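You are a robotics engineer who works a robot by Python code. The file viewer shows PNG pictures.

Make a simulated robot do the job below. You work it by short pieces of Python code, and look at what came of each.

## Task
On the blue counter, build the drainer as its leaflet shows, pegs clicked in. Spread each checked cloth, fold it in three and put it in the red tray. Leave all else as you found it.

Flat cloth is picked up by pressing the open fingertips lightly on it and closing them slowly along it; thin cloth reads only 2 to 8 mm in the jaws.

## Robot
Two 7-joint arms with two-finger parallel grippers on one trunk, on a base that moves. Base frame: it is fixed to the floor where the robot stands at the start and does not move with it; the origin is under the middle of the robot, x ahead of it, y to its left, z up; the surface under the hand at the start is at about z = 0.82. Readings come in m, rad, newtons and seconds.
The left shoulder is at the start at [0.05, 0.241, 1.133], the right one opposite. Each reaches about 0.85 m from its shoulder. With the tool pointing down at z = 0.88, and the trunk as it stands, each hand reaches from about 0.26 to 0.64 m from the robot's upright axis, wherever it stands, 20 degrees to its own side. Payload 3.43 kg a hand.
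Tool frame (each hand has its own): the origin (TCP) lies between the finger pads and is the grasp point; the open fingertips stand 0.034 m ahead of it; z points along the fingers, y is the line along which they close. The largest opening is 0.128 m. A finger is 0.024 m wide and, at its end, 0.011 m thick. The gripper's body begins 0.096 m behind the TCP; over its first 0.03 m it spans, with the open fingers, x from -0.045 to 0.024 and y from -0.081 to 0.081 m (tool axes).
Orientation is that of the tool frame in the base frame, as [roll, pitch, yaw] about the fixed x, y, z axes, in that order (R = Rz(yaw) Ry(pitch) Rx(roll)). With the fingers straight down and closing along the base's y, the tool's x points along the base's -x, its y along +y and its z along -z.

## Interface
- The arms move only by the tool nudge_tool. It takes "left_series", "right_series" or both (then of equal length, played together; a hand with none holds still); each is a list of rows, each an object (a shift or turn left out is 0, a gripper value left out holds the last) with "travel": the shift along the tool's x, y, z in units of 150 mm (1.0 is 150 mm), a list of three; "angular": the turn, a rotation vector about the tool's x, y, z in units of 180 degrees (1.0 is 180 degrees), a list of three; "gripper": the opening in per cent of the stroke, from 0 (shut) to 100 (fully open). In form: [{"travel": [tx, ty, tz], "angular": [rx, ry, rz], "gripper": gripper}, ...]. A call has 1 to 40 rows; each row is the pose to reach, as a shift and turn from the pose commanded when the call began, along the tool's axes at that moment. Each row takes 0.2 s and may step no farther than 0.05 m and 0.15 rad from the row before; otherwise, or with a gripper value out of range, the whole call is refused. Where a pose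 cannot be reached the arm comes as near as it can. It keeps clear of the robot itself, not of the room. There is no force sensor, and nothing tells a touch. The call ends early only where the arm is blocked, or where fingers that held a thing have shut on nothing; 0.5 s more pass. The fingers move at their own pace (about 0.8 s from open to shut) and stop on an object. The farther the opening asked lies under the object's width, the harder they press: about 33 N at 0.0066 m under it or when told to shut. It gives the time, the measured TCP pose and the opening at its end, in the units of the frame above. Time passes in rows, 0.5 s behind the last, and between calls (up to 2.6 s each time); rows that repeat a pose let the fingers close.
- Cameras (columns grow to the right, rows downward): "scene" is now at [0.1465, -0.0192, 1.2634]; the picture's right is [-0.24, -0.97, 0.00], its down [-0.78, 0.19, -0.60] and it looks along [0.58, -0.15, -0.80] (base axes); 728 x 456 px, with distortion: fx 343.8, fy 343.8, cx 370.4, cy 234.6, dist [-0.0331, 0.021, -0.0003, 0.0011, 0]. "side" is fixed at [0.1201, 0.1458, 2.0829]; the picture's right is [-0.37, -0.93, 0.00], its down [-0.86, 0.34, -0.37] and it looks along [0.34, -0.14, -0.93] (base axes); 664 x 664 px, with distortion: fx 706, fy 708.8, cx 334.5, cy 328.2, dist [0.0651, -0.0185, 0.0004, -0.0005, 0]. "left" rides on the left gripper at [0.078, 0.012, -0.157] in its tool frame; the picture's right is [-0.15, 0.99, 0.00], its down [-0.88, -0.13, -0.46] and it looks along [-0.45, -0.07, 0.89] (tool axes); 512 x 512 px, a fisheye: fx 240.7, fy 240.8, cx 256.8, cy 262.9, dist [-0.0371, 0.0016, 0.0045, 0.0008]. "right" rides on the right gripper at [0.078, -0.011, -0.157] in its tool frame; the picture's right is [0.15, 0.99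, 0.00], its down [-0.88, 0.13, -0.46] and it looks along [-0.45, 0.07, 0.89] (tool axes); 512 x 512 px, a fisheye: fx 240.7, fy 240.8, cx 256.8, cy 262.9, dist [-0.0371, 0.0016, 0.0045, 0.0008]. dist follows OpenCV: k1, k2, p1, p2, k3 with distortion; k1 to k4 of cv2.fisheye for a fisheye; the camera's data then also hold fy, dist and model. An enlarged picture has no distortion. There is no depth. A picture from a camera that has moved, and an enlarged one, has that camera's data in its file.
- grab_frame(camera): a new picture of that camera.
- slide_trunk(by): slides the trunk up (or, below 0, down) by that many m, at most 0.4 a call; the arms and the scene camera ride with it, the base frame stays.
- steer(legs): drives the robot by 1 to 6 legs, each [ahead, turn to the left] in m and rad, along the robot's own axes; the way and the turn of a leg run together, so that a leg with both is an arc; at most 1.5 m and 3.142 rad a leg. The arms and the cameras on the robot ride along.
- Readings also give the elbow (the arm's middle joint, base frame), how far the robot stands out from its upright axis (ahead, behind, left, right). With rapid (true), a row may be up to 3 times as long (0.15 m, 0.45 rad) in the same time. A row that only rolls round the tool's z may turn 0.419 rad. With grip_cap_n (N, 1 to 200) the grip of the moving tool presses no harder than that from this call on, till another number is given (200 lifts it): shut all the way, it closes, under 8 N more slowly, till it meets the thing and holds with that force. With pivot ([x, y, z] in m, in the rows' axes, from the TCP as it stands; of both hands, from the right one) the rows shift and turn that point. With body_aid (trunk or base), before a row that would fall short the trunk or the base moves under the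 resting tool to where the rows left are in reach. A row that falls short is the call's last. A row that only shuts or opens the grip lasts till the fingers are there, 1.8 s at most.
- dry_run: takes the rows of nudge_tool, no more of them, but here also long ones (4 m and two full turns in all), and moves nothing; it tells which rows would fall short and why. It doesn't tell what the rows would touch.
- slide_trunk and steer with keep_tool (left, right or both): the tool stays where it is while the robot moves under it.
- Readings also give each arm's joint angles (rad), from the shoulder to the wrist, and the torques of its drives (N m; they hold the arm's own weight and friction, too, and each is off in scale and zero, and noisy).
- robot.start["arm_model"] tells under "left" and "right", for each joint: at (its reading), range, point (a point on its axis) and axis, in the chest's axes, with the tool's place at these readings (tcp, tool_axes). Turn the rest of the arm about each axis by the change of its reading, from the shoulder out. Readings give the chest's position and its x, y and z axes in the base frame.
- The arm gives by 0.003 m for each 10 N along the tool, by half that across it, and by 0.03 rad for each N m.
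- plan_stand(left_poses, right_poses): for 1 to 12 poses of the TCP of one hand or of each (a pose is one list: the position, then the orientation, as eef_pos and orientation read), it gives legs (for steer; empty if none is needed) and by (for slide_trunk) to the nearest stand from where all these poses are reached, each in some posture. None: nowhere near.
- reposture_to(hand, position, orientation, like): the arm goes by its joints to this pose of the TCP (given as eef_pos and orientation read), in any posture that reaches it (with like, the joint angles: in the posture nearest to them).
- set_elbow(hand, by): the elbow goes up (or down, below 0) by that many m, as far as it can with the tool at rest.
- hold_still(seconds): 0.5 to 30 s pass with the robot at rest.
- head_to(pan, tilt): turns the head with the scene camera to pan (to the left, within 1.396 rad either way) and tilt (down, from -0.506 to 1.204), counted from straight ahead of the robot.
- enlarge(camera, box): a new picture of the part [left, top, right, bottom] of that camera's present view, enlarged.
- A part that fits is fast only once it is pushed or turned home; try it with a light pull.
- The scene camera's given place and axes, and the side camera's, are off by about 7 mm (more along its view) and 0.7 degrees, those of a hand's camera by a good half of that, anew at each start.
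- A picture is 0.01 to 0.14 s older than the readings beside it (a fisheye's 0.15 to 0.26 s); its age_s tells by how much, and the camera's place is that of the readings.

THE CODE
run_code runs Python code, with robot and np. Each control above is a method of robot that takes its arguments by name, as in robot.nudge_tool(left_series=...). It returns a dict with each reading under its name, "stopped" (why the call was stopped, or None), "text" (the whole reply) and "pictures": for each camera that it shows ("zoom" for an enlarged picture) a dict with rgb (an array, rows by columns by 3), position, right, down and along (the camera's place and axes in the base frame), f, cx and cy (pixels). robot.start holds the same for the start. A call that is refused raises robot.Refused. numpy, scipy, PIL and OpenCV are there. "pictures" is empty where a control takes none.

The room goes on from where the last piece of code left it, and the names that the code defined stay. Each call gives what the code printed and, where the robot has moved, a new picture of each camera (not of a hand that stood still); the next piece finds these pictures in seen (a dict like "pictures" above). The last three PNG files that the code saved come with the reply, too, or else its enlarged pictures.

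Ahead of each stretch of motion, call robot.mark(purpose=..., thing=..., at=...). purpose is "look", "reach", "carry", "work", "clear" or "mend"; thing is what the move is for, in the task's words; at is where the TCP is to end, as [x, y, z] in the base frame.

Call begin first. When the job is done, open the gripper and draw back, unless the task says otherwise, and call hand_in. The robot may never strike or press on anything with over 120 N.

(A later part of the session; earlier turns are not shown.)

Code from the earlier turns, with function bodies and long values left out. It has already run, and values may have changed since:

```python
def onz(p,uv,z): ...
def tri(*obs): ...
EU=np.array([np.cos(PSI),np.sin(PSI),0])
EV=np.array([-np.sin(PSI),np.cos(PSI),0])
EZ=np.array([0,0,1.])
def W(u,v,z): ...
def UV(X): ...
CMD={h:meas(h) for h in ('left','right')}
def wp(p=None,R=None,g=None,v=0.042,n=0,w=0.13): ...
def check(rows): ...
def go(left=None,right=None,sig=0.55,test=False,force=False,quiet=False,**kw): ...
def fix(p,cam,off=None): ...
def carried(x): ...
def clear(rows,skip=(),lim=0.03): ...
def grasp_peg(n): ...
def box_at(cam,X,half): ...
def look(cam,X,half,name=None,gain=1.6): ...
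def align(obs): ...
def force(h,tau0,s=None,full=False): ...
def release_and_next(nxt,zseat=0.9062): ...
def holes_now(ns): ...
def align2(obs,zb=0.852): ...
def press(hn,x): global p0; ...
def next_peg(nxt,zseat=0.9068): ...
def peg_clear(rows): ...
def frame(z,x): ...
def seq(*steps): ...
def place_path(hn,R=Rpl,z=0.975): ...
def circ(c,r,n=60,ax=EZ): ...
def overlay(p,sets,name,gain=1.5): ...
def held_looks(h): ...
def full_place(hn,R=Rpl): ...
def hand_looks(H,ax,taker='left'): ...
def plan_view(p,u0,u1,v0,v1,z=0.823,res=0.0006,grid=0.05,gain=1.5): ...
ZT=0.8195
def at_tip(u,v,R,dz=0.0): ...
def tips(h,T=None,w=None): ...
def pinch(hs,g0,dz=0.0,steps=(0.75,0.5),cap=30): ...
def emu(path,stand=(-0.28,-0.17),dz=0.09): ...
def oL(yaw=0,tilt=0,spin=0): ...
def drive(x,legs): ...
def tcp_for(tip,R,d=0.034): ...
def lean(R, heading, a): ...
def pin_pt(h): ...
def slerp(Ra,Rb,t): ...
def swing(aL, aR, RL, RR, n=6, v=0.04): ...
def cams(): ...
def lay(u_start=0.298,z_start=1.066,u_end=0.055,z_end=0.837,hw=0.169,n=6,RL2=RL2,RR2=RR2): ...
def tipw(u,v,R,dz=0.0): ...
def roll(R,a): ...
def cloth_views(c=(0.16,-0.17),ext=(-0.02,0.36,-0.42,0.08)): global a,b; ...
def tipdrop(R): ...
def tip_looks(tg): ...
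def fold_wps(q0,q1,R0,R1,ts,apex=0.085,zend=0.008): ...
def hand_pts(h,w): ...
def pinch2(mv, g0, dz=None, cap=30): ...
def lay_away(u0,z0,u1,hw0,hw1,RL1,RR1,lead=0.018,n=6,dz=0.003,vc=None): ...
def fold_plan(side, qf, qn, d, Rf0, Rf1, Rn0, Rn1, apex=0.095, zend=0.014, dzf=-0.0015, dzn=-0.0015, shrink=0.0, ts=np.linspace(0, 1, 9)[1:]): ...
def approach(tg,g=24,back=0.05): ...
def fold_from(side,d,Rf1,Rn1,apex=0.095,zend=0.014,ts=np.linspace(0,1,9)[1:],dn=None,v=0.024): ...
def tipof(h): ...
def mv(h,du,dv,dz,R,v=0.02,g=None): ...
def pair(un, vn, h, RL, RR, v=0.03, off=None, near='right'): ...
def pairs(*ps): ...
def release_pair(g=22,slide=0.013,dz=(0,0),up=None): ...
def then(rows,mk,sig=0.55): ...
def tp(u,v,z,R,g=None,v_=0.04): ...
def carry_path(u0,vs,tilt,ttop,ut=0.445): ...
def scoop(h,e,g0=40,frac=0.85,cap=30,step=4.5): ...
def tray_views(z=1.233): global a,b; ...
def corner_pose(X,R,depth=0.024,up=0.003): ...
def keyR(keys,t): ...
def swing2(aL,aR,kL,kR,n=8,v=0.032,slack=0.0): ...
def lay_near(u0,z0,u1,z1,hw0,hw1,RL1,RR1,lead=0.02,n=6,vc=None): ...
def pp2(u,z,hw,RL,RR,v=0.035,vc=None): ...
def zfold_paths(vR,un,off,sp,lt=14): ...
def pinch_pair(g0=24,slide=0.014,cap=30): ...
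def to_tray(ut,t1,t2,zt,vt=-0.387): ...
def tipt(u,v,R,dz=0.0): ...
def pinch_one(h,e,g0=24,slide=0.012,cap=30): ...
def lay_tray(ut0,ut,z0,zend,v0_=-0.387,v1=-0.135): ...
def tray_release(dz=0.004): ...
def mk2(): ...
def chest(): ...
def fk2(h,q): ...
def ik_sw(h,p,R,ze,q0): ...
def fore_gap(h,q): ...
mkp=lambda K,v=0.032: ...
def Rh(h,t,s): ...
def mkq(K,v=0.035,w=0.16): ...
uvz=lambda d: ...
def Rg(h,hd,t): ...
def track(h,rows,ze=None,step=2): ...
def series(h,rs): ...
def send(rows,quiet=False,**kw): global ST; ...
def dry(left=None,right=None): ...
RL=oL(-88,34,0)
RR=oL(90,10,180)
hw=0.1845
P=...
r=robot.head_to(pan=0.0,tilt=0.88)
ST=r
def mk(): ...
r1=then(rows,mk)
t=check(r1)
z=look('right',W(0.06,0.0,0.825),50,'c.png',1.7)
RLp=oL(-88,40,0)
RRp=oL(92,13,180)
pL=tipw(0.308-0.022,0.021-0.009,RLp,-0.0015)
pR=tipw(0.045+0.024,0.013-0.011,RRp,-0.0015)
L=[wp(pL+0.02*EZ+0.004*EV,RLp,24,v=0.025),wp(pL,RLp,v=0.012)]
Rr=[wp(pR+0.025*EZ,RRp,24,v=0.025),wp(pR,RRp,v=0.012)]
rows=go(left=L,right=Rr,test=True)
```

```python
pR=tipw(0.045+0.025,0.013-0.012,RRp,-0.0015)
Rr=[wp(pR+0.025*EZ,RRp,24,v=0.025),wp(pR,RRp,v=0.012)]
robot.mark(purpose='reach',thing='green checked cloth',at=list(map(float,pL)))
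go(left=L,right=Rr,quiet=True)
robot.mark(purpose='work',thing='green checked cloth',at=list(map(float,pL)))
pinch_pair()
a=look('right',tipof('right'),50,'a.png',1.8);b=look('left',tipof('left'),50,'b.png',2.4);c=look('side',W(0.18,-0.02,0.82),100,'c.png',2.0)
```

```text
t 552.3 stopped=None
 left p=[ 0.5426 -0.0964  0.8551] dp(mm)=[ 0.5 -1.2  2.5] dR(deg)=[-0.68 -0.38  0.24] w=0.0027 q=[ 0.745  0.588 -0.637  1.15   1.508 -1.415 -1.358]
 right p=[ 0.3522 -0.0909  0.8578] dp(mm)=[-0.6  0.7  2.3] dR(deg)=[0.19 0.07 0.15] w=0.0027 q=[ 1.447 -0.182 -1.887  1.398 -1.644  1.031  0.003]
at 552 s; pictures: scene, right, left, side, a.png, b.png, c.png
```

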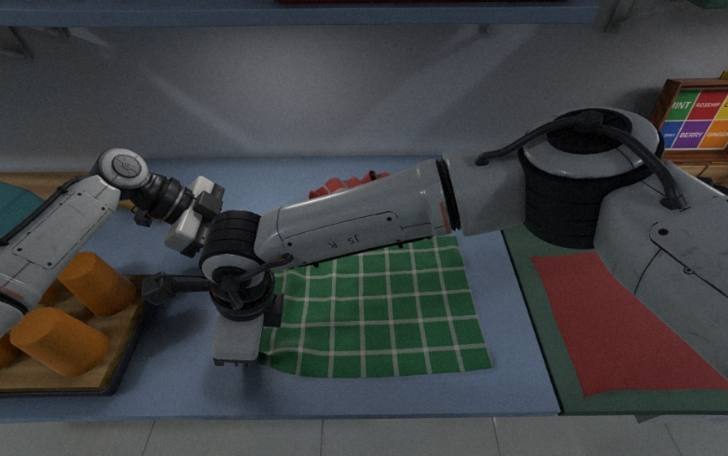

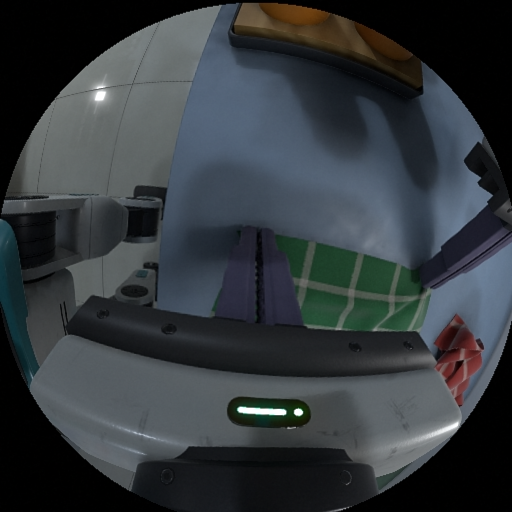

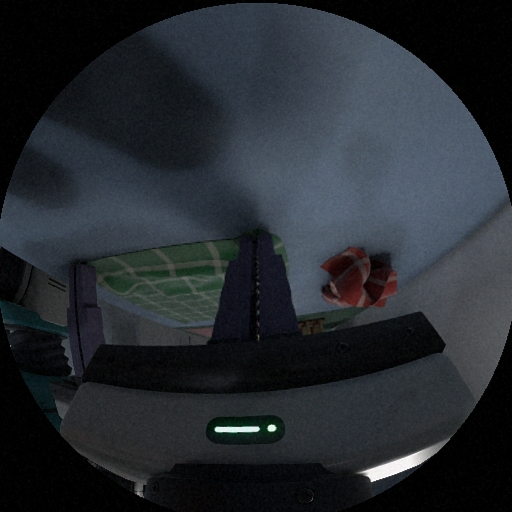

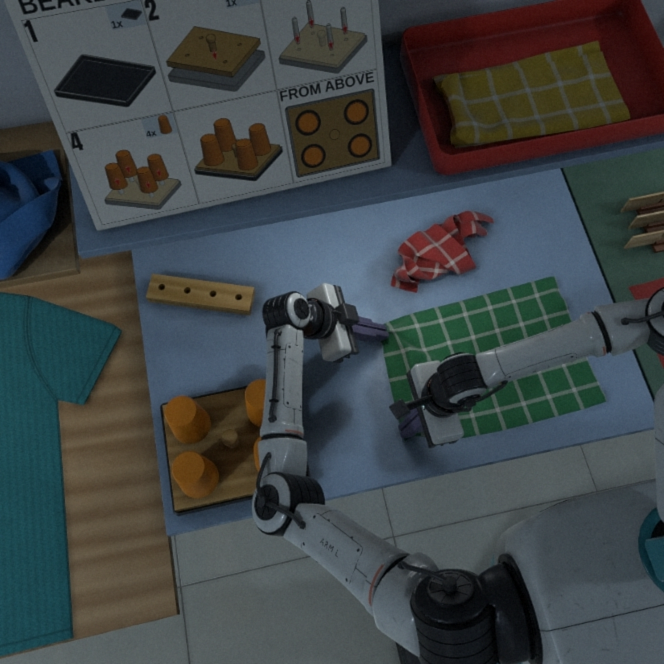

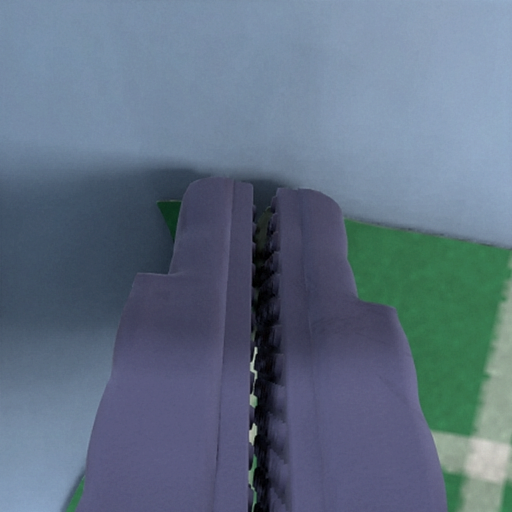

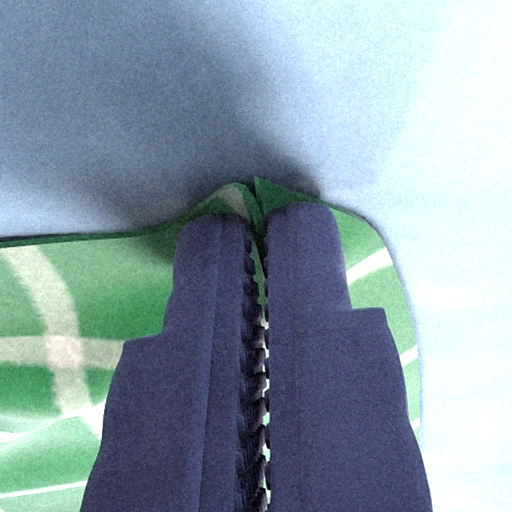

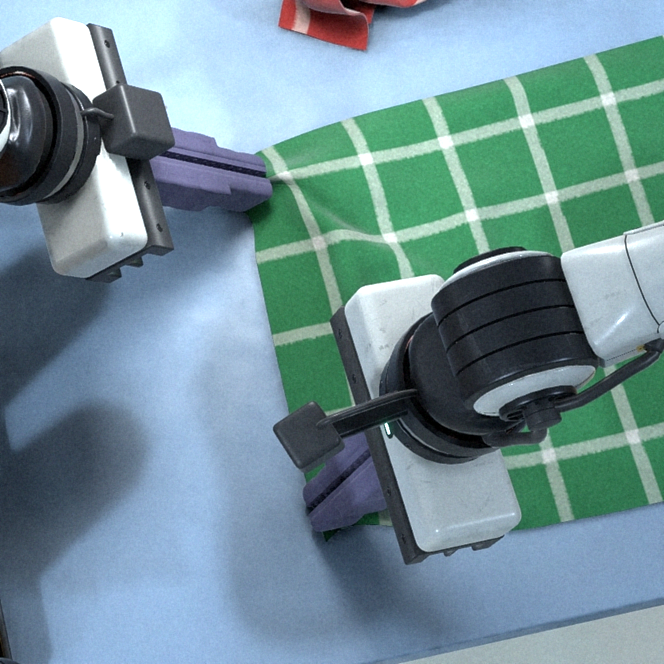

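```python
s_=fix(seen['scene'],'scene');d_=fix(seen['side'],'side')
print(UV(onz(s_,(492,367),0.821)),UV(onz(s_,(457,236),0.821)),UV(onz(d_,(606,401),0.821)),UV(onz(d_,(555,277),0.821)))
tl,tr=UV(tipof('left')),UV(tipof('right'));print(tl,tr)
def zfold2(vR,un,off,sp,lt=14,k=0.0,dyaw=0):
    P=lambda v,h,RL,RR,v_=0.034:pair(un+k*(0.365-v),vR+v,h,RL,RR,v=v_,off=np.array(off))
    LL=lambda t,l=0:lean(oL(-90+dyaw,t,sp),0,l);RR=lambda t:oL(90+dyaw,t,180)
    A=pairs(P(0.345,0.04,LL(38,2),RR(16),0.025),P(0.24,0.135,LL(30,lt*0.55),RR(28)),P(0.158,0.215,LL(24,lt),RR(38)),P(0.146,0.238,LL(22,lt),RR(40),0.02))
    B=pairs(P(0.100,0.217,LL(26,lt-2),RR(38),0.026),P(0.0,0.100,LL(36,lt*0.3),RR(33),0.028))
    C=pairs(P(0.035,0.092,LL(38,lt*0.22),RR(30),0.022),P(0.080,0.052,LL(40,1),RR(24),0.022),P(0.113,0.017,LL(40,0),RR(18),0.018))
    return A,B,C
vR=-0.3665
for lt in (17,21):
    A,B,C=zfold2(vR,tr[0],tl[:2]-tr[:2],0,lt=lt,k=0.035,dyaw=2)
    AB={h:A[h]+B[h] for h in A}
    rows=go(sig=0.45,test=True,**AB);clear(rows,lim=0.05)
```

```text
[ 0.0626 -0.3645  0.821 ] [ 0.3237 -0.3549  0.821 ] [ 0.0626 -0.3647  0.821 ] [ 0.3209 -0.3554  0.821 ]
[0.2722 0.0056 0.8296] [0.0839 0.0053 0.8263]
20 rows: every row is in reach
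clearance: {'l:counter': (0.005, 0), 'l:shelf': (0.011, 12), 'l:rimF': (0.026, 13), 'l:rimL': (0.047, 9), 'r:counter': (0.006, 0)}
20 rows: every row is in reach
clearance: {'l:counter': (0.005, 0), 'l:shelf': (0.02, 12), 'l:rimF': (0.036, 11), 'r:counter': (0.006, 0)}
at 552 s; pictures: scene, side
```

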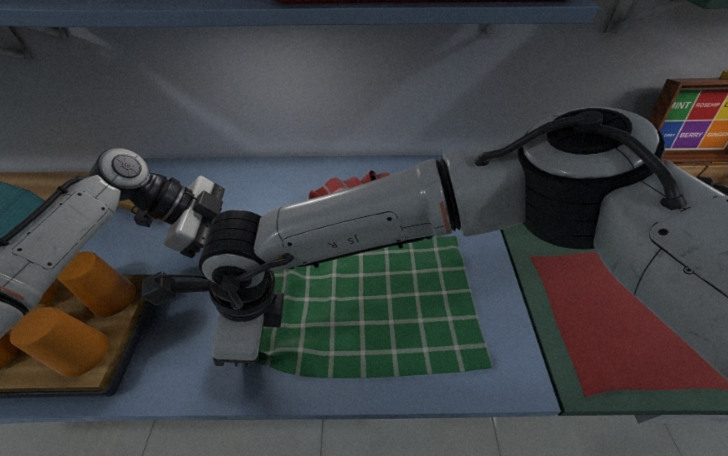

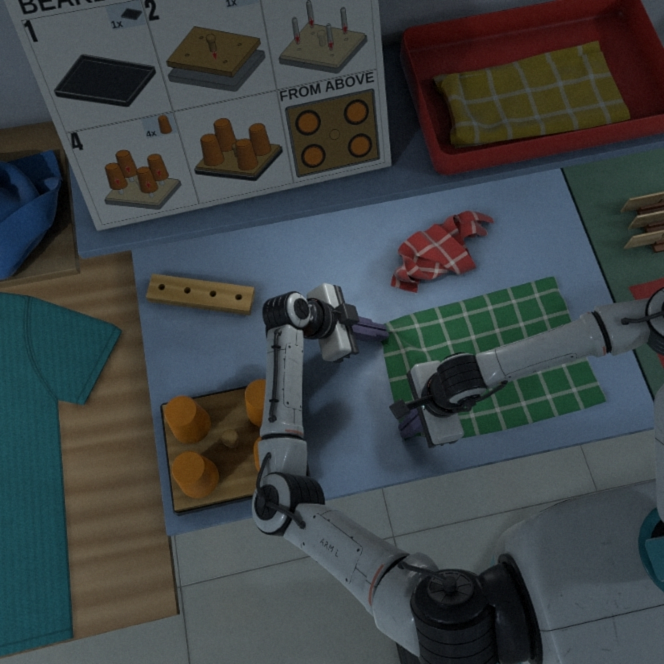

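```python
def zfold2(vR,un,off0,off,sp,lt=14,k=0.0,dyaw=0):
    P=lambda v,h,RL,RR,v_=0.034,o=off:pair(un+k*(0.365-v),vR+v,h,RL,RR,v=v_,off=np.array(o))
    LL=lambda t,l=0:lean(oL(-90+dyaw,t,sp),0,l);RR=lambda t:oL(90+dyaw,t,180)
    A=pairs(P(0.345,0.04,LL(38,2),RR(16),0.025,off0),P(0.24,0.135,LL(30,lt*0.6),RR(28)),P(0.158,0.215,LL(24,lt),RR(38)),P(0.146,0.238,LL(22,lt),RR(40),0.02))
    B=pairs(P(0.100,0.217,LL(26,lt),RR(38),0.026),P(0.0,0.100,LL(36,lt*0.42),RR(33),0.028))
    C=pairs(P(0.035,0.092,LL(38,lt*0.3),RR(30),0.022),P(0.080,0.052,LL(40,2),RR(24),0.022),P(0.113,0.017,LL(40,0),RR(18),0.018))
    return A,B,C
vR=-0.3635;o0=tl[:2]-tr[:2]
A,B,C=zfold2(vR,tr[0],o0,np.array([o0[0],0.006]),0,lt=22,k=0.035,dyaw=2)
AB={h:A[h]+B[h] for h in A}
rows=go(sig=0.45,test=True,**AB);clear(rows,lim=0.05)
robot.mark(purpose='work',thing='green checked cloth',at=list(map(float,rows['left'][-1][0])))
if 'every row' in check(rows):
    send(rows)
    cloth_views()
```

```text
20 rows: every row is in reach
clearance: {'l:counter': (0.005, 0), 'l:shelf': (0.024, 11), 'l:rimF': (0.039, 11), 'r:counter': (0.006, 0)}
t 556.9 stopped=None
 left p=[ 0.4935 -0.4574  0.9425] dp(mm)=[-0.  -0.6 -0.9] dR(deg)=[-0.37 -0.17 -0.15] w=0.0027 q=[ 1.025 -0.106 -0.935  1.066  1.021 -1.21  -0.73 ]
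 right p=[ 0.3061 -0.468   0.9438] dp(mm)=[-0.1 -0.6 -0.9] dR(deg)=[0.12 0.01 0.14] w=0.0027 q=[ 1.393  1.29  -1.651  2.073 -1.253  1.007 -0.99 ]
at 557 s; pictures: scene, right, left, side, a.png, b.png
```

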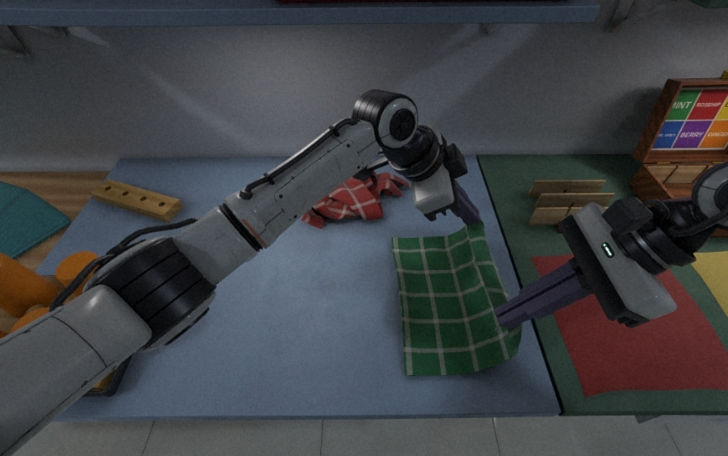

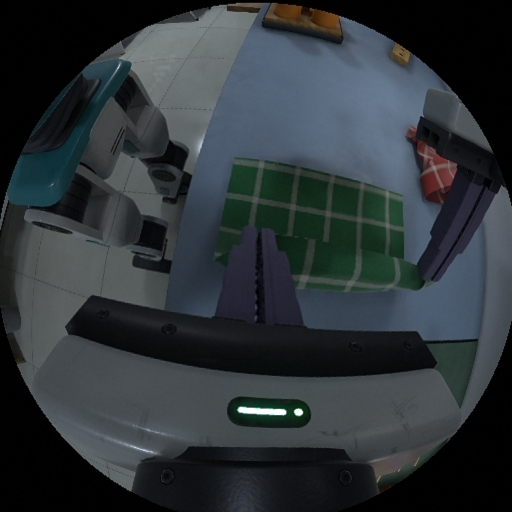

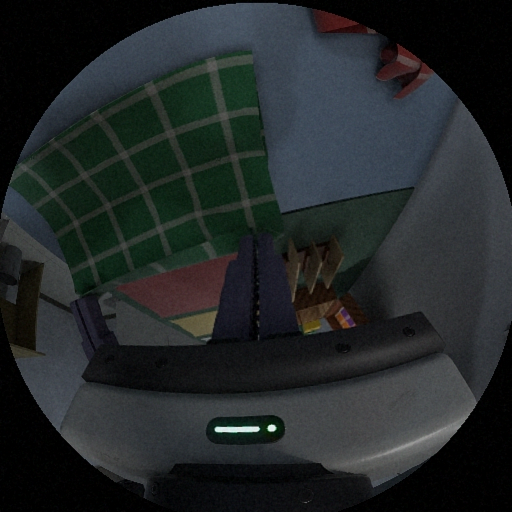

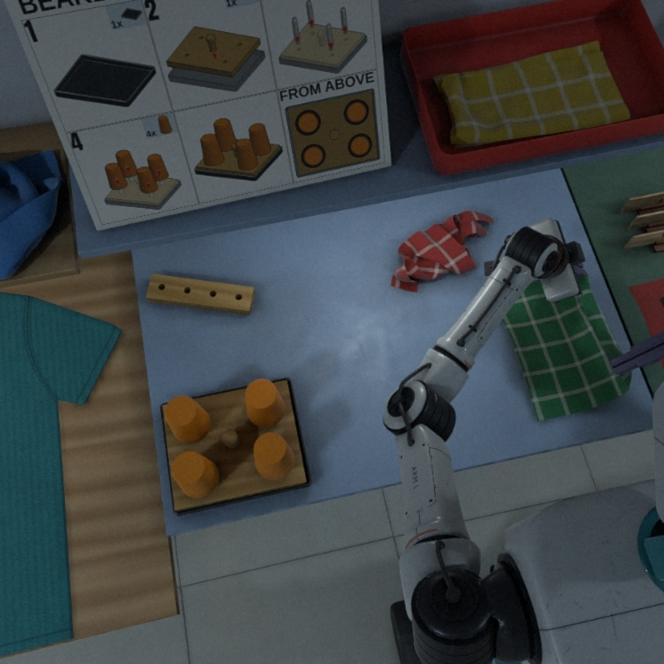

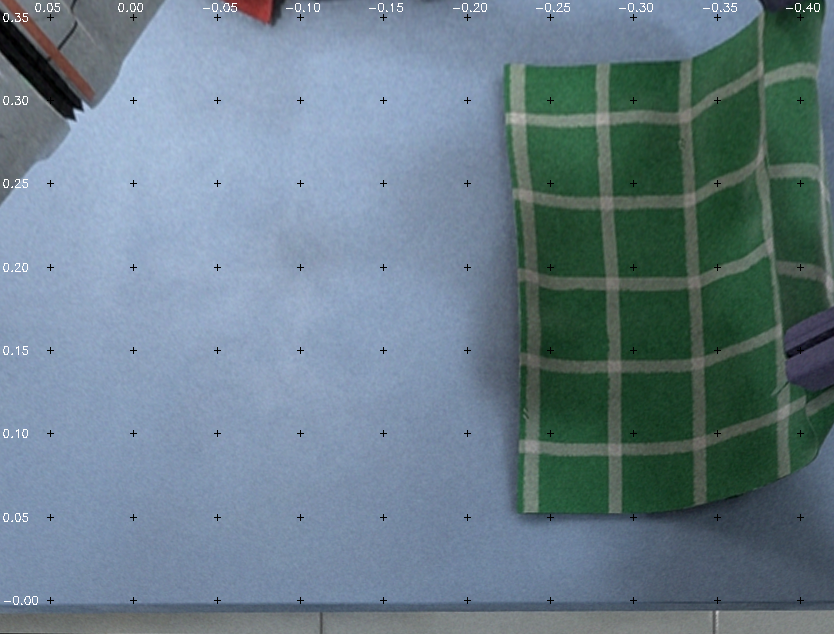

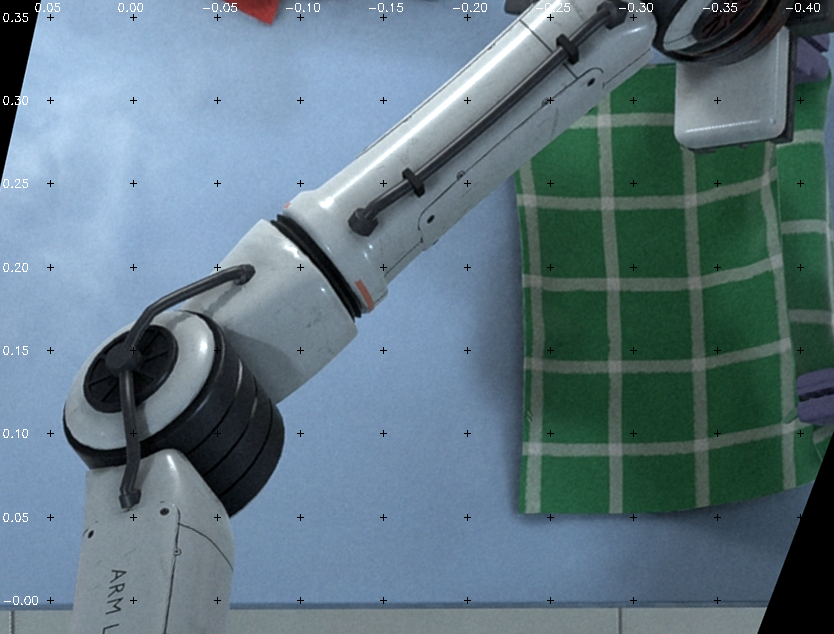

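```python
for h in C:
    for w_ in C[h]: w_['p']=w_['p']+0.003*EV+0.002*EU
rows=go(test=True,**C);clear(rows,lim=0.04)
robot.mark(purpose='work',thing='green checked cloth',at=list(map(float,rows['left'][-1][0])))
send(rows)
cloth_views(c=(0.18,-0.28),ext=(0.0,0.38,-0.44,-0.12))
```

```text
10 rows: every row is in reach
clearance: {'l:counter': (0.006, 9), 'r:counter': (0.009, 9)}
t 559.2 stopped=None
 left p=[ 0.5141 -0.3418  0.8586] dp(mm)=[ 0.2 -0.9 -0.9] dR(deg)=[-0.03 -0.29  0.31] w=0.0027 q=[ 0.859  0.119 -0.817  1.052  1.223 -1.237 -1.002]
 right p=[ 0.3229 -0.3454  0.8644] dp(mm)=[-0.5  0.1 -0.6] dR(deg)=[-0.01 -0.02  0.24] w=0.0027 q=[ 1.4    0.73  -1.838  2.035 -1.777  0.99  -0.281]
at 560 s; pictures: scene, right, left, side, a.png, b.png
```

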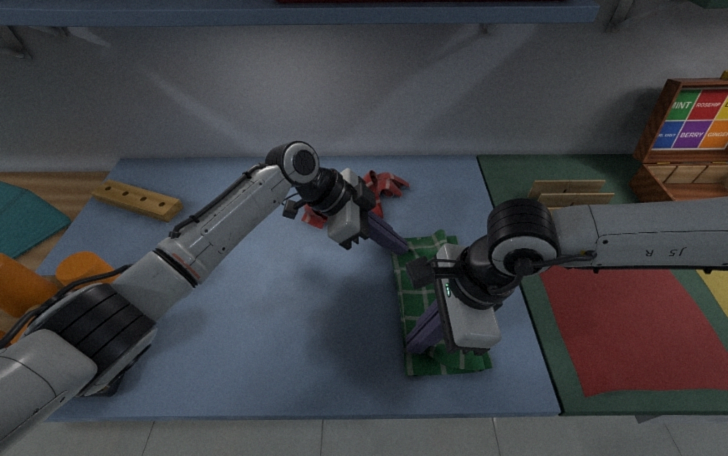

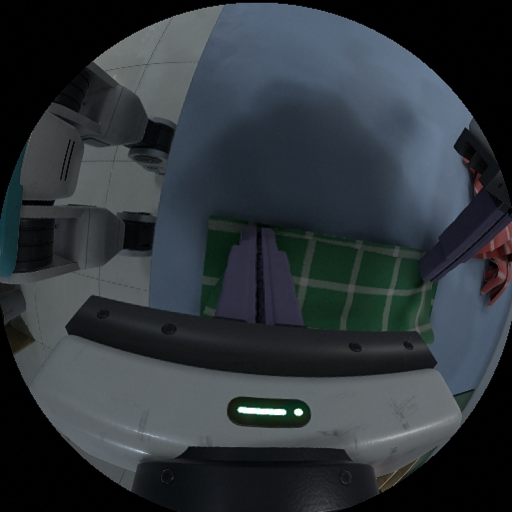

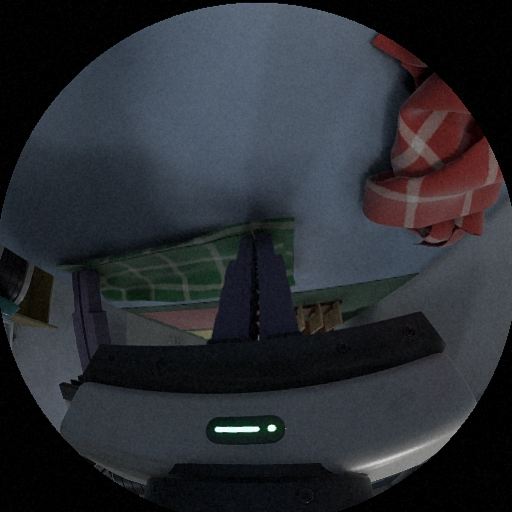

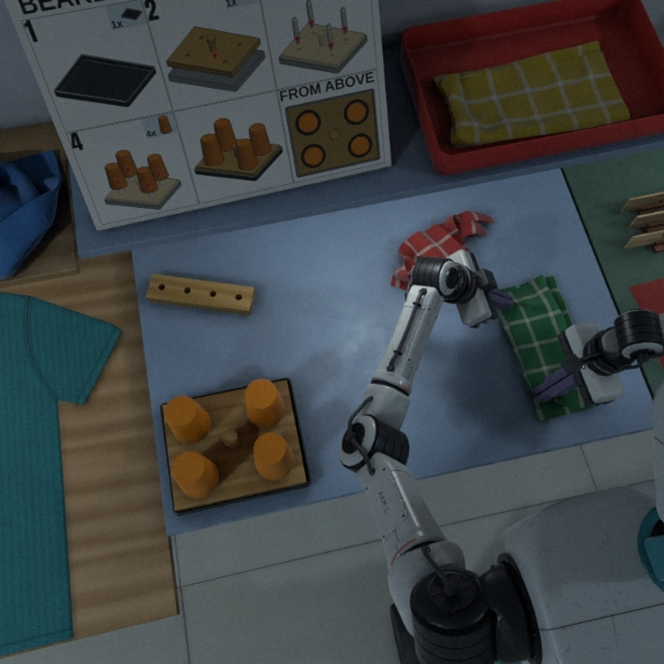

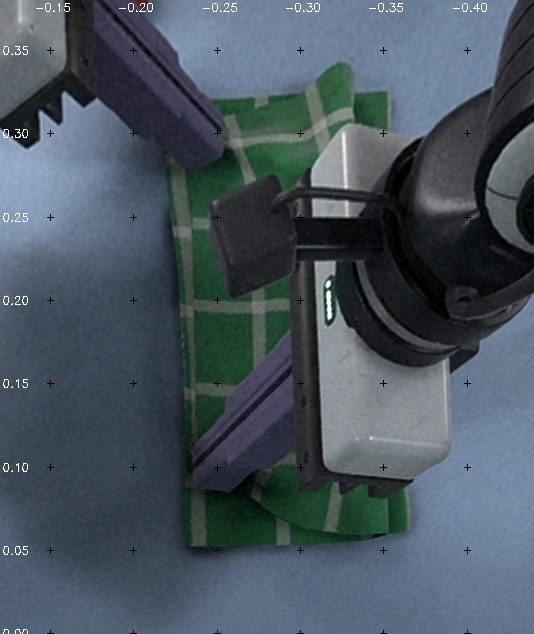

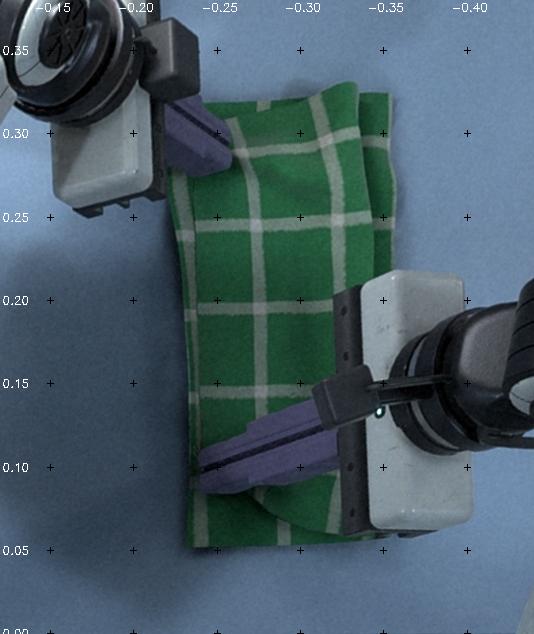

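```python
rows=release_pair(dz=(-0.001,-0.004))
Rp=lean(oL(92,55,180),0,3.5)
def mk():
    tl,tr=UV(tipof('left')),UV(tipof('right'))
    return {'left':[tp(tl[0]+0.002,tl[1]+0.008,ZT+0.05,CMD['left'][1],v_=0.02),tp(0.285,-0.15,ZT+0.10,oL(-85,38,0)),tp(0.27,-0.03,ZT+0.11,oL(-80,36,0))],
            'right':[tp(tr[0]-0.002,tr[1]-0.002,ZT+0.05,CMD['right'][1],v_=0.02),tp(0.078,-0.275,ZT+0.065,oL(92,38,180),40),tp(0.07,-0.295,ZT+0.055,Rp)]}
r1=then(rows,mk);t=check(r1);print(len(r1['left']),t);clear(r1,lim=0.04)
```

```text
15 every row is in reach
clearance: {'l:counter': (0.005, 0), 'l:shelf': (0.04, 10), 'r:counter': (0.005, 0)}
at 560 s; pictures: scene, side
```

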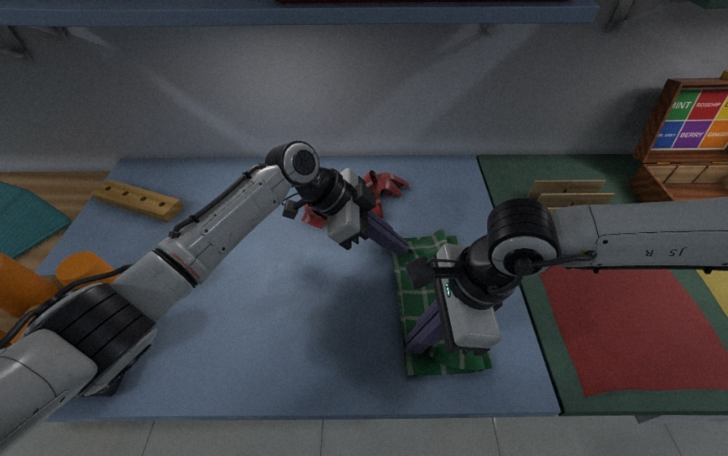

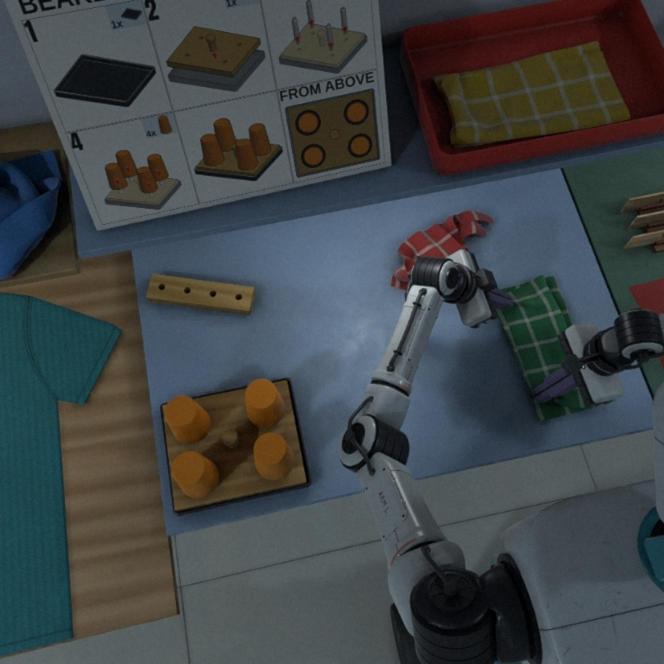

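```python
robot.mark(purpose='clear',thing='green checked cloth',at=list(map(float,r1['right'][-1][0])))
send(r1);print(UV(np.array(ST['left_elbow'])))
cloth_views(c=(0.18,-0.28),ext=(0.0,0.38,-0.44,-0.12))
z=look('right',W(0.09,-0.29,0.825),70,'c.png',1.7)
```

```text
t 568.0 stopped=None
 left p=[ 0.531  -0.1317  0.953 ] dp(mm)=[-0.6 -0.2 -0.8] dR(deg)=[-0.33  0.16  0.03] w=0.0287 q=[ 0.812  0.62  -0.609  1.497  1.403 -1.501 -0.867]
 right p=[ 0.2883 -0.4045  0.8915] dp(mm)=[-0.4 -0.9 -0.2] dR(deg)=[-0.13 -0.12 -0.08] w=0.0517 q=[ 1.     1.257 -1.606  2.007 -0.888  0.634 -1.559]
[-0.0228  0.2384  1.058 ]
at 568 s; pictures: scene, right, left, side, a.png, b.png, c.png
```

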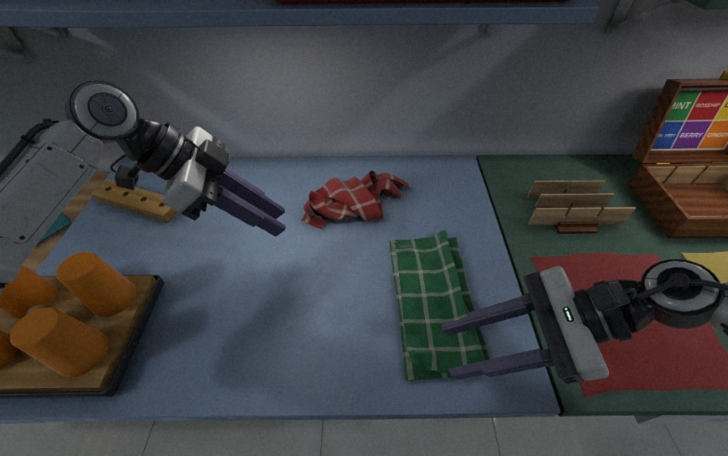

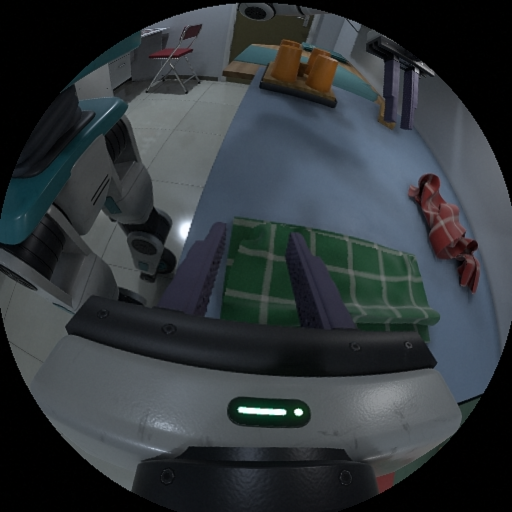

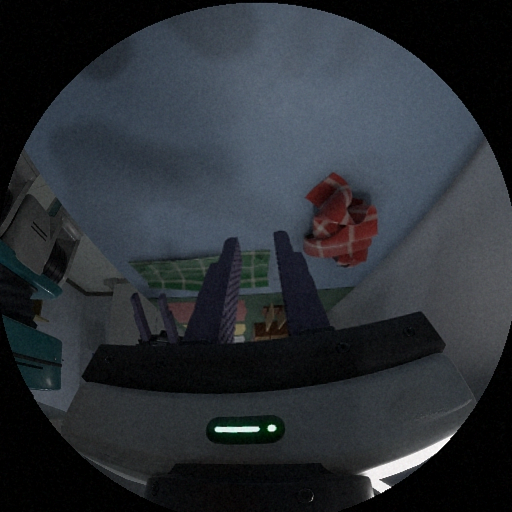

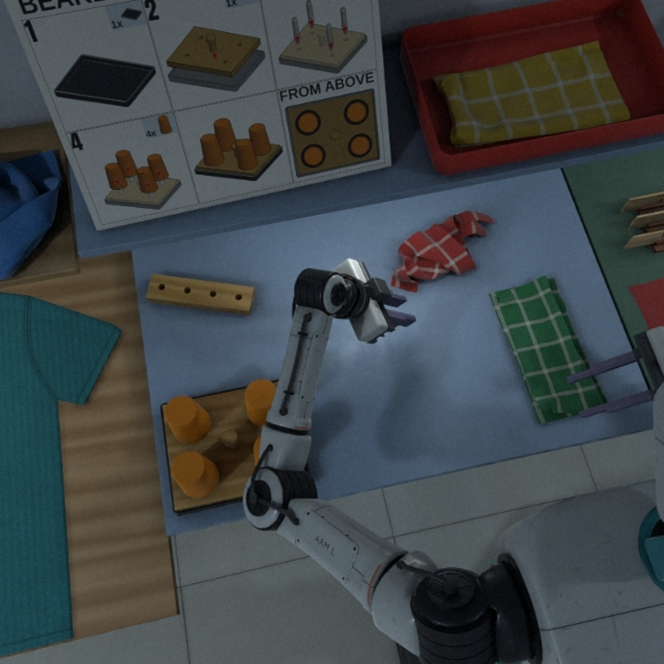

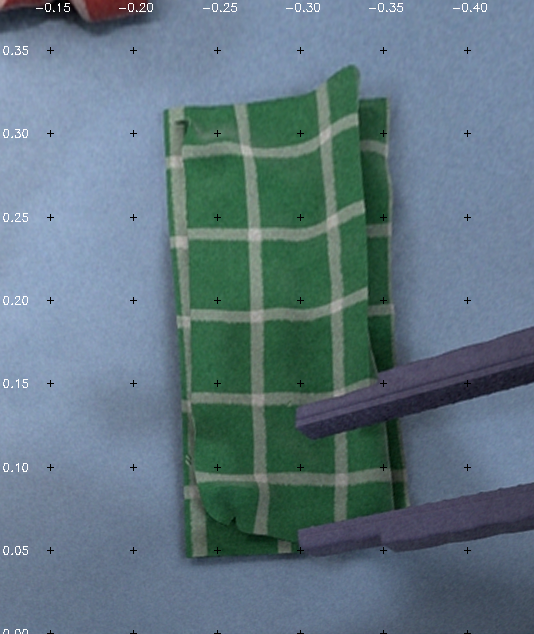

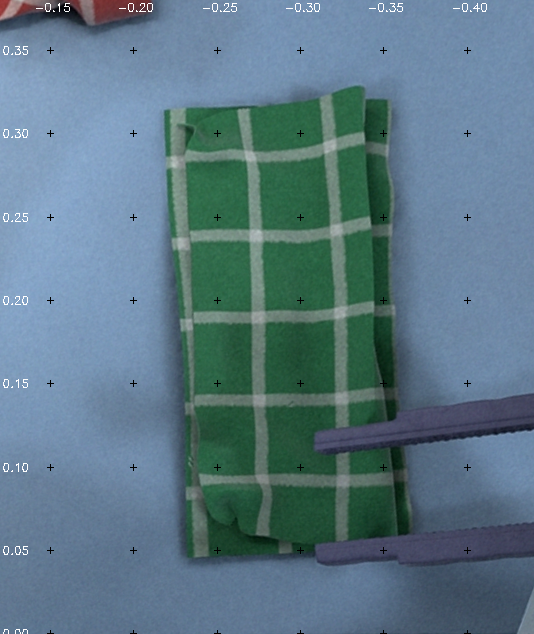

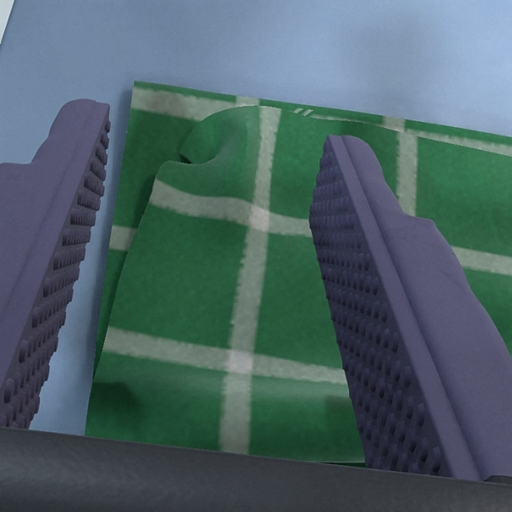

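```python
es=np.cos(np.radians(2.6))*EU+np.sin(np.radians(2.6))*EV
pS=tipw(0.049+0.0185,-0.298+0.007,Rp,-0.0005)
robot.mark(purpose='reach',thing='green checked cloth',at=list(map(float,pS)))
go(right=[wp(pS+0.018*EZ,Rp,40,v=0.025),wp(pS,Rp,v=0.012)],quiet=True)
z=look('right',tipof('right'),60,'c.png',1.7)
scoop('right',es)
a=look('right',tipof('right'),60,'a.png',1.7);b=look('scene',W(0.13,-0.29,0.82),100,'b.png',1.8)
```

```text
t 572.3 stopped=None
 left p=[ 0.5307 -0.1319  0.953 ] dp(mm)=[-0.9 -0.4 -0.8] dR(deg)=[-0.21  0.16  0.03] w=0.0287 q=[ 0.815  0.62  -0.611  1.497  1.401 -1.503 -0.866]
 right p=[ 0.3046 -0.3962  0.8516] dp(mm)=[-1.   0.5  2.3] dR(deg)=[ 0.44 -0.27  0.3 ] w=0.0084 q=[ 0.958  1.138 -1.634  1.862 -0.822  0.611 -1.679]
at 572 s; pictures: scene, right, side, c.png, a.png, b.png
```

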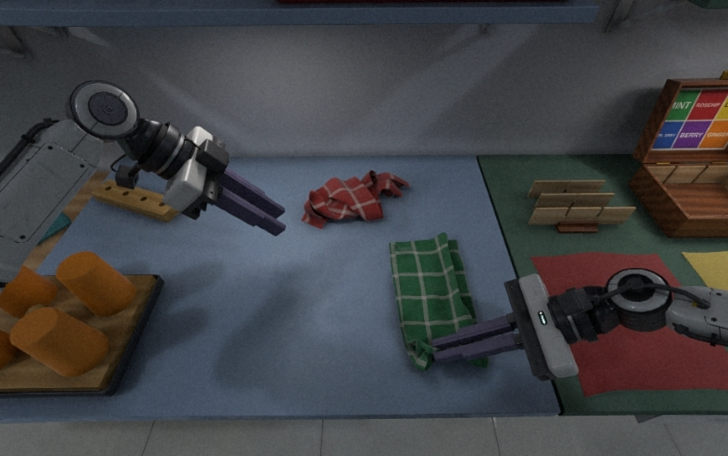

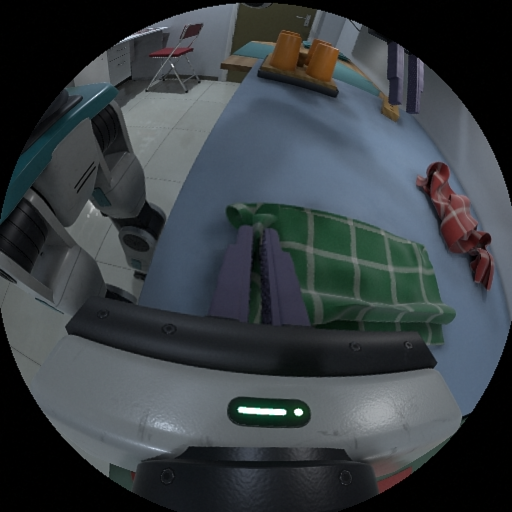

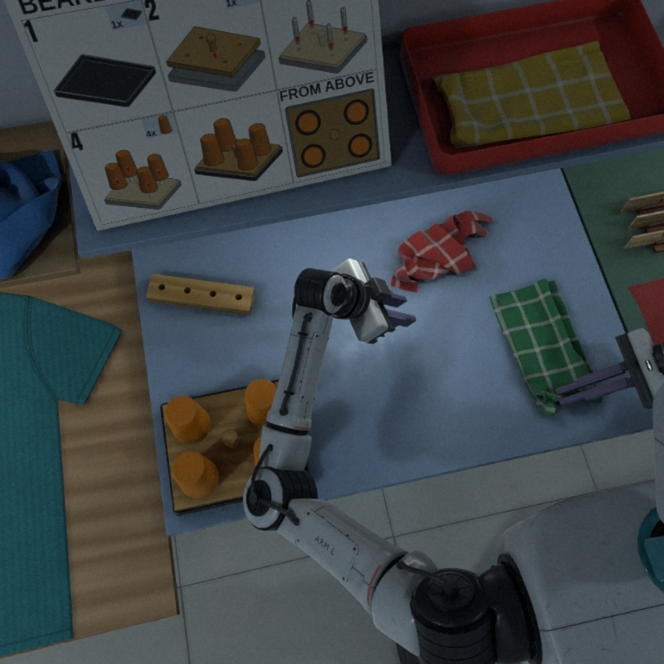

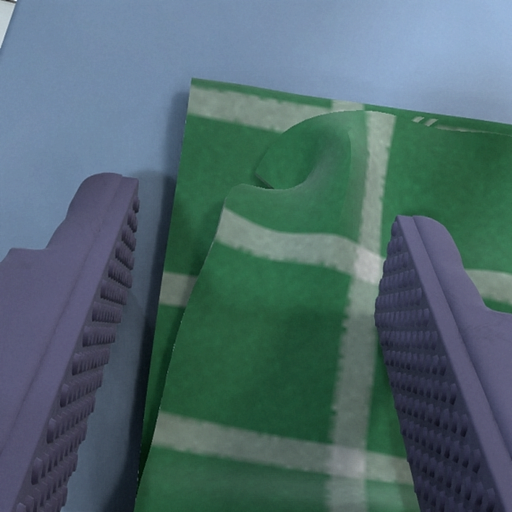

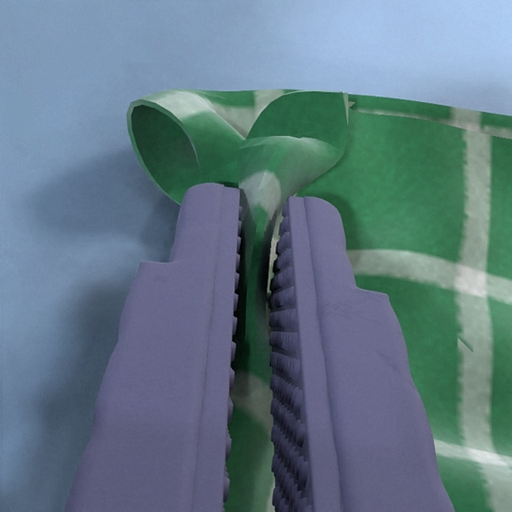

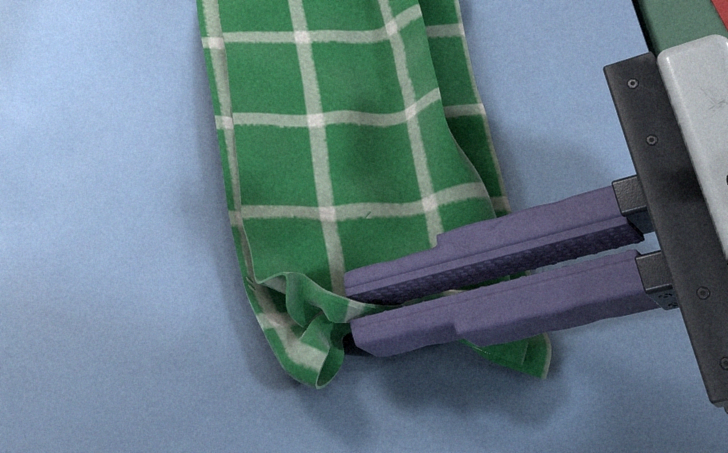

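```python
t0=UV(tipof('right'));print(t0)
Rr=[tp(t0[0]+0.012,t0[1]+0.001,ZT+0.06,Rp,v_=0.025),tp(t0[0]+0.06,t0[1]+0.002,ZT+0.17,oL(91,55,180),v_=0.033),tp(0.19,t0[1]+0.002,ZT+0.25,oL(88,55,180),v_=0.033),tp(0.20,t0[1]-0.003,ZT+0.31,oL(78,55,180),v_=0.03)]
rows=go(right=Rr,sig=0.8,test=True);clear(rows,lim=0.04)
robot.mark(purpose='carry',thing='green checked cloth',at=list(map(float,rows['right'][-1][0])))
send(rows)
a=look('scene',W(0.2,-0.29,1.0),150,'a.png',2.0);b=look('left',W(0.2,-0.29,1.0),90,'b.png',2.4);c=look('side',W(0.2,-0.29,1.0),80,'c.png',2.2)
```

```text
[ 0.0856 -0.2856  0.832 ]
13 rows: every row is in reach
clearance: {'r:counter': (0.004, 0)}
t 575.4 stopped=None
 left p=[ 0.5311 -0.132   0.9528] dp(mm)=[-0.5 -0.5 -1. ] dR(deg)=[-0.21  0.16  0.03] w=0.0287 q=[ 0.815  0.62  -0.611  1.497  1.403 -1.503 -0.866]
 right p=[ 0.4138 -0.4163  1.1467] dp(mm)=[ 0.5  0.1 -0. ] dR(deg)=[-0.01 -0.05  0.3 ] w=0.0053 q=[ 1.613  1.147 -1.431  1.888 -0.888  0.967 -0.761]
at 577 s; pictures: scene, right, side, a.png, b.png, c.png
```

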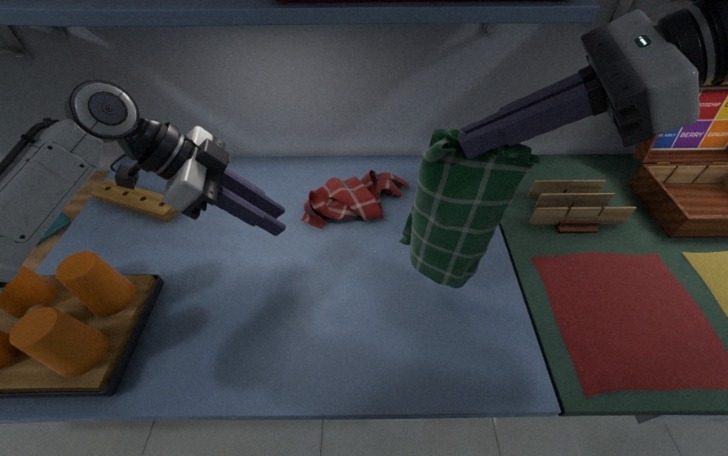

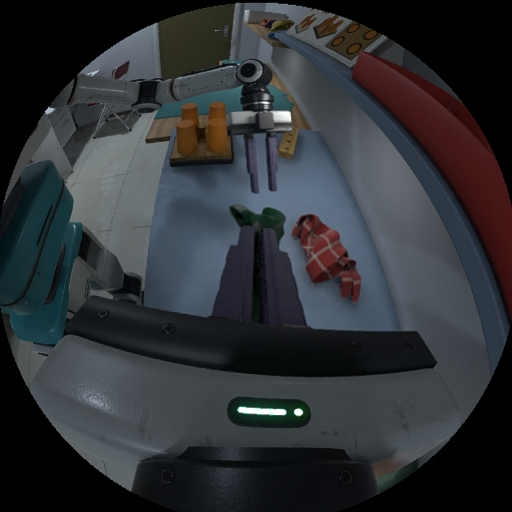

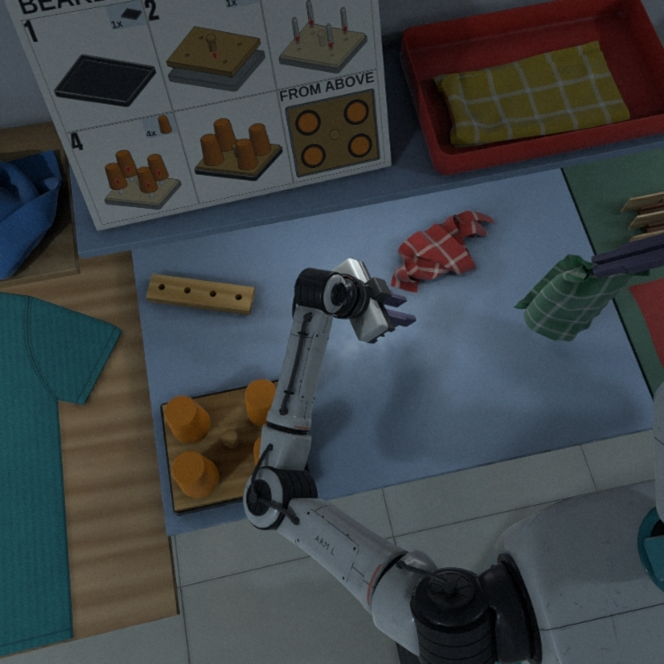

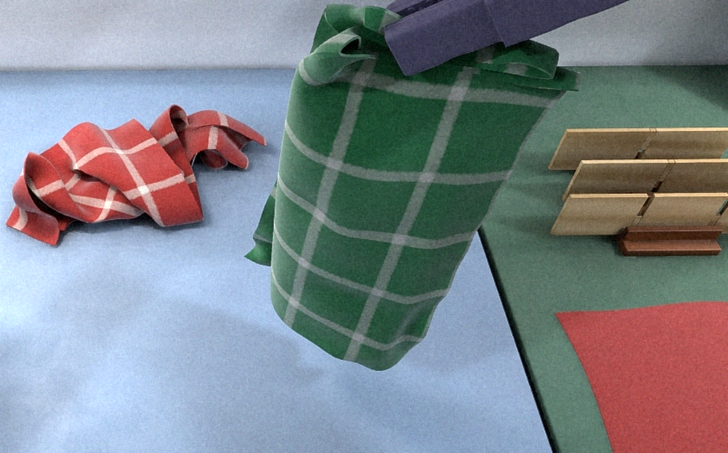

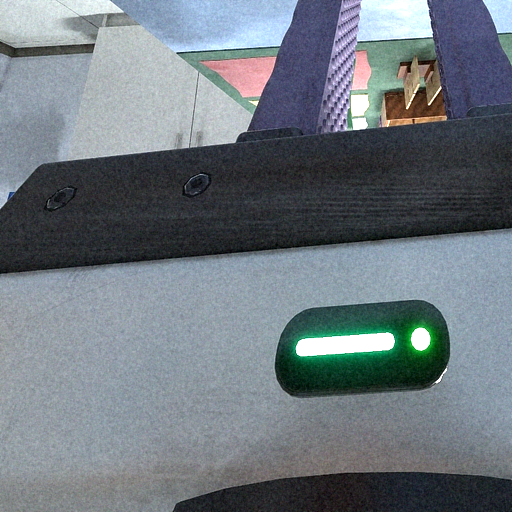

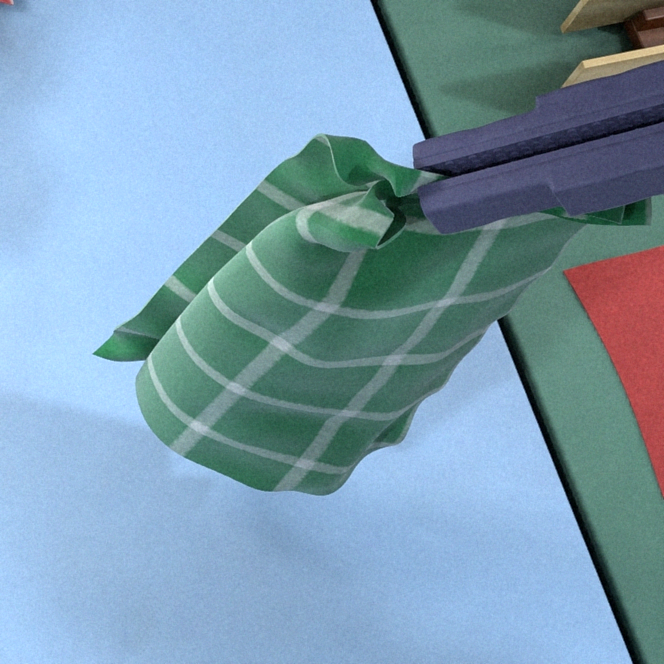

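```python
tr=tipof('right');print(UV(tr));Rr_=CMD['right'][1]
hd=Rr_[:,2].copy();hd[2]=0;hd/=np.linalg.norm(hd);lf=np.cross(EZ,hd)
for nm,ob in (('top corner',((a,(246,256)),(c,(93,353)))),('st1',((a,(289,326)),(c,(177,451)))),('st2',((a,(350,358)),(c,(285,490)))),('rb',((a,(382,370)),(c,(328,495)))),('r',((a,(428,325)),(c,(403,442)))),('tr',((a,(578,90)),(c,(648,222))))):
    X,e=tri(*ob);d_=X-tr;print(nm,np.round(UV(X),3),e,'ahead %.3f left %.3f down %.3f'%(d_@hd,d_@lf,-d_[2]))
```

```text
[ 0.2    -0.2886  1.1295]
top corner [ 0.243 -0.227  0.92 ] [0.0056, 0.0056] ahead 0.069 left -0.029 down 0.210
st1 [ 0.198 -0.255  0.901] [0.0049, 0.0049] ahead 0.033 left 0.009 down 0.228
st2 [ 0.168 -0.29   0.909] [0.004, 0.004] ahead -0.008 left 0.031 down 0.220
rb [ 0.165 -0.311  0.9  ] [0.0042, 0.0042] ahead -0.029 left 0.030 down 0.229
r [ 0.166 -0.329  0.948] [0.0043, 0.0043] ahead -0.047 left 0.025 down 0.181
tr [ 0.175 -0.363  1.117] [0.0001, 0.0001] ahead -0.078 left 0.009 down 0.013
at 577 s; pictures: none, as the robot has not moved
```

```python
T=to_tray(0.44,59,56,1.486)['right'][:-2]+[tp(0.40,-0.376,1.544,oL(0,58,180),v_=0.025),tp(0.437,-0.377,1.522,oL(0,56,180),v_=0.018)]
rows=go(right=T,sig=0.7,test=True);clear(rows,lim=0.05)
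robot.mark(purpose='carry',thing='green checked cloth',at=list(map(float,rows['right'][-1][0])))
send(rows)
r=robot.head_to(pan=-0.1,tilt=0.25);ST=r
a=look('scene',W(0.45,-0.33,1.33),135,'a.png',2.0);c=look('side',W(0.45,-0.33,1.28),110,'c.png',2.2)
```

```text
22 rows: right hand would fall short: row 20, 21, 22 (row 20: joint 4 at its end (1 is at the shoulder); short by 0.017 m and 0.017 rad; no clear posture reaches the last pose from here; it does with the base 0.1 m ahead and 0.0 to the left; it does with the tool turned by [-0.035, -0.262, 0.0] rad about the base axes; with body_aid the robot looks for a place from which the rows are in reach)
clearance: {}
t 581.5 stopped=None
 left p=[ 0.531  -0.1324  0.9528] dp(mm)=[-0.6 -0.9 -1. ] dR(deg)=[-0.21  0.16  0.03] w=0.0287 q=[ 0.815  0.62  -0.611  1.497  1.403 -1.503 -0.866]
 right p=[ 0.5898 -0.5095  1.5516] dp(mm)=[-27.9   4.6  12.8] dR(deg)=[-0.17 -1.4   0.25] w=0.0049 q=[ 2.416 -0.024 -1.587  0.073 -1.569  1.414  0.099]
at 583 s; pictures: scene, right, side, a.png, c.png
```

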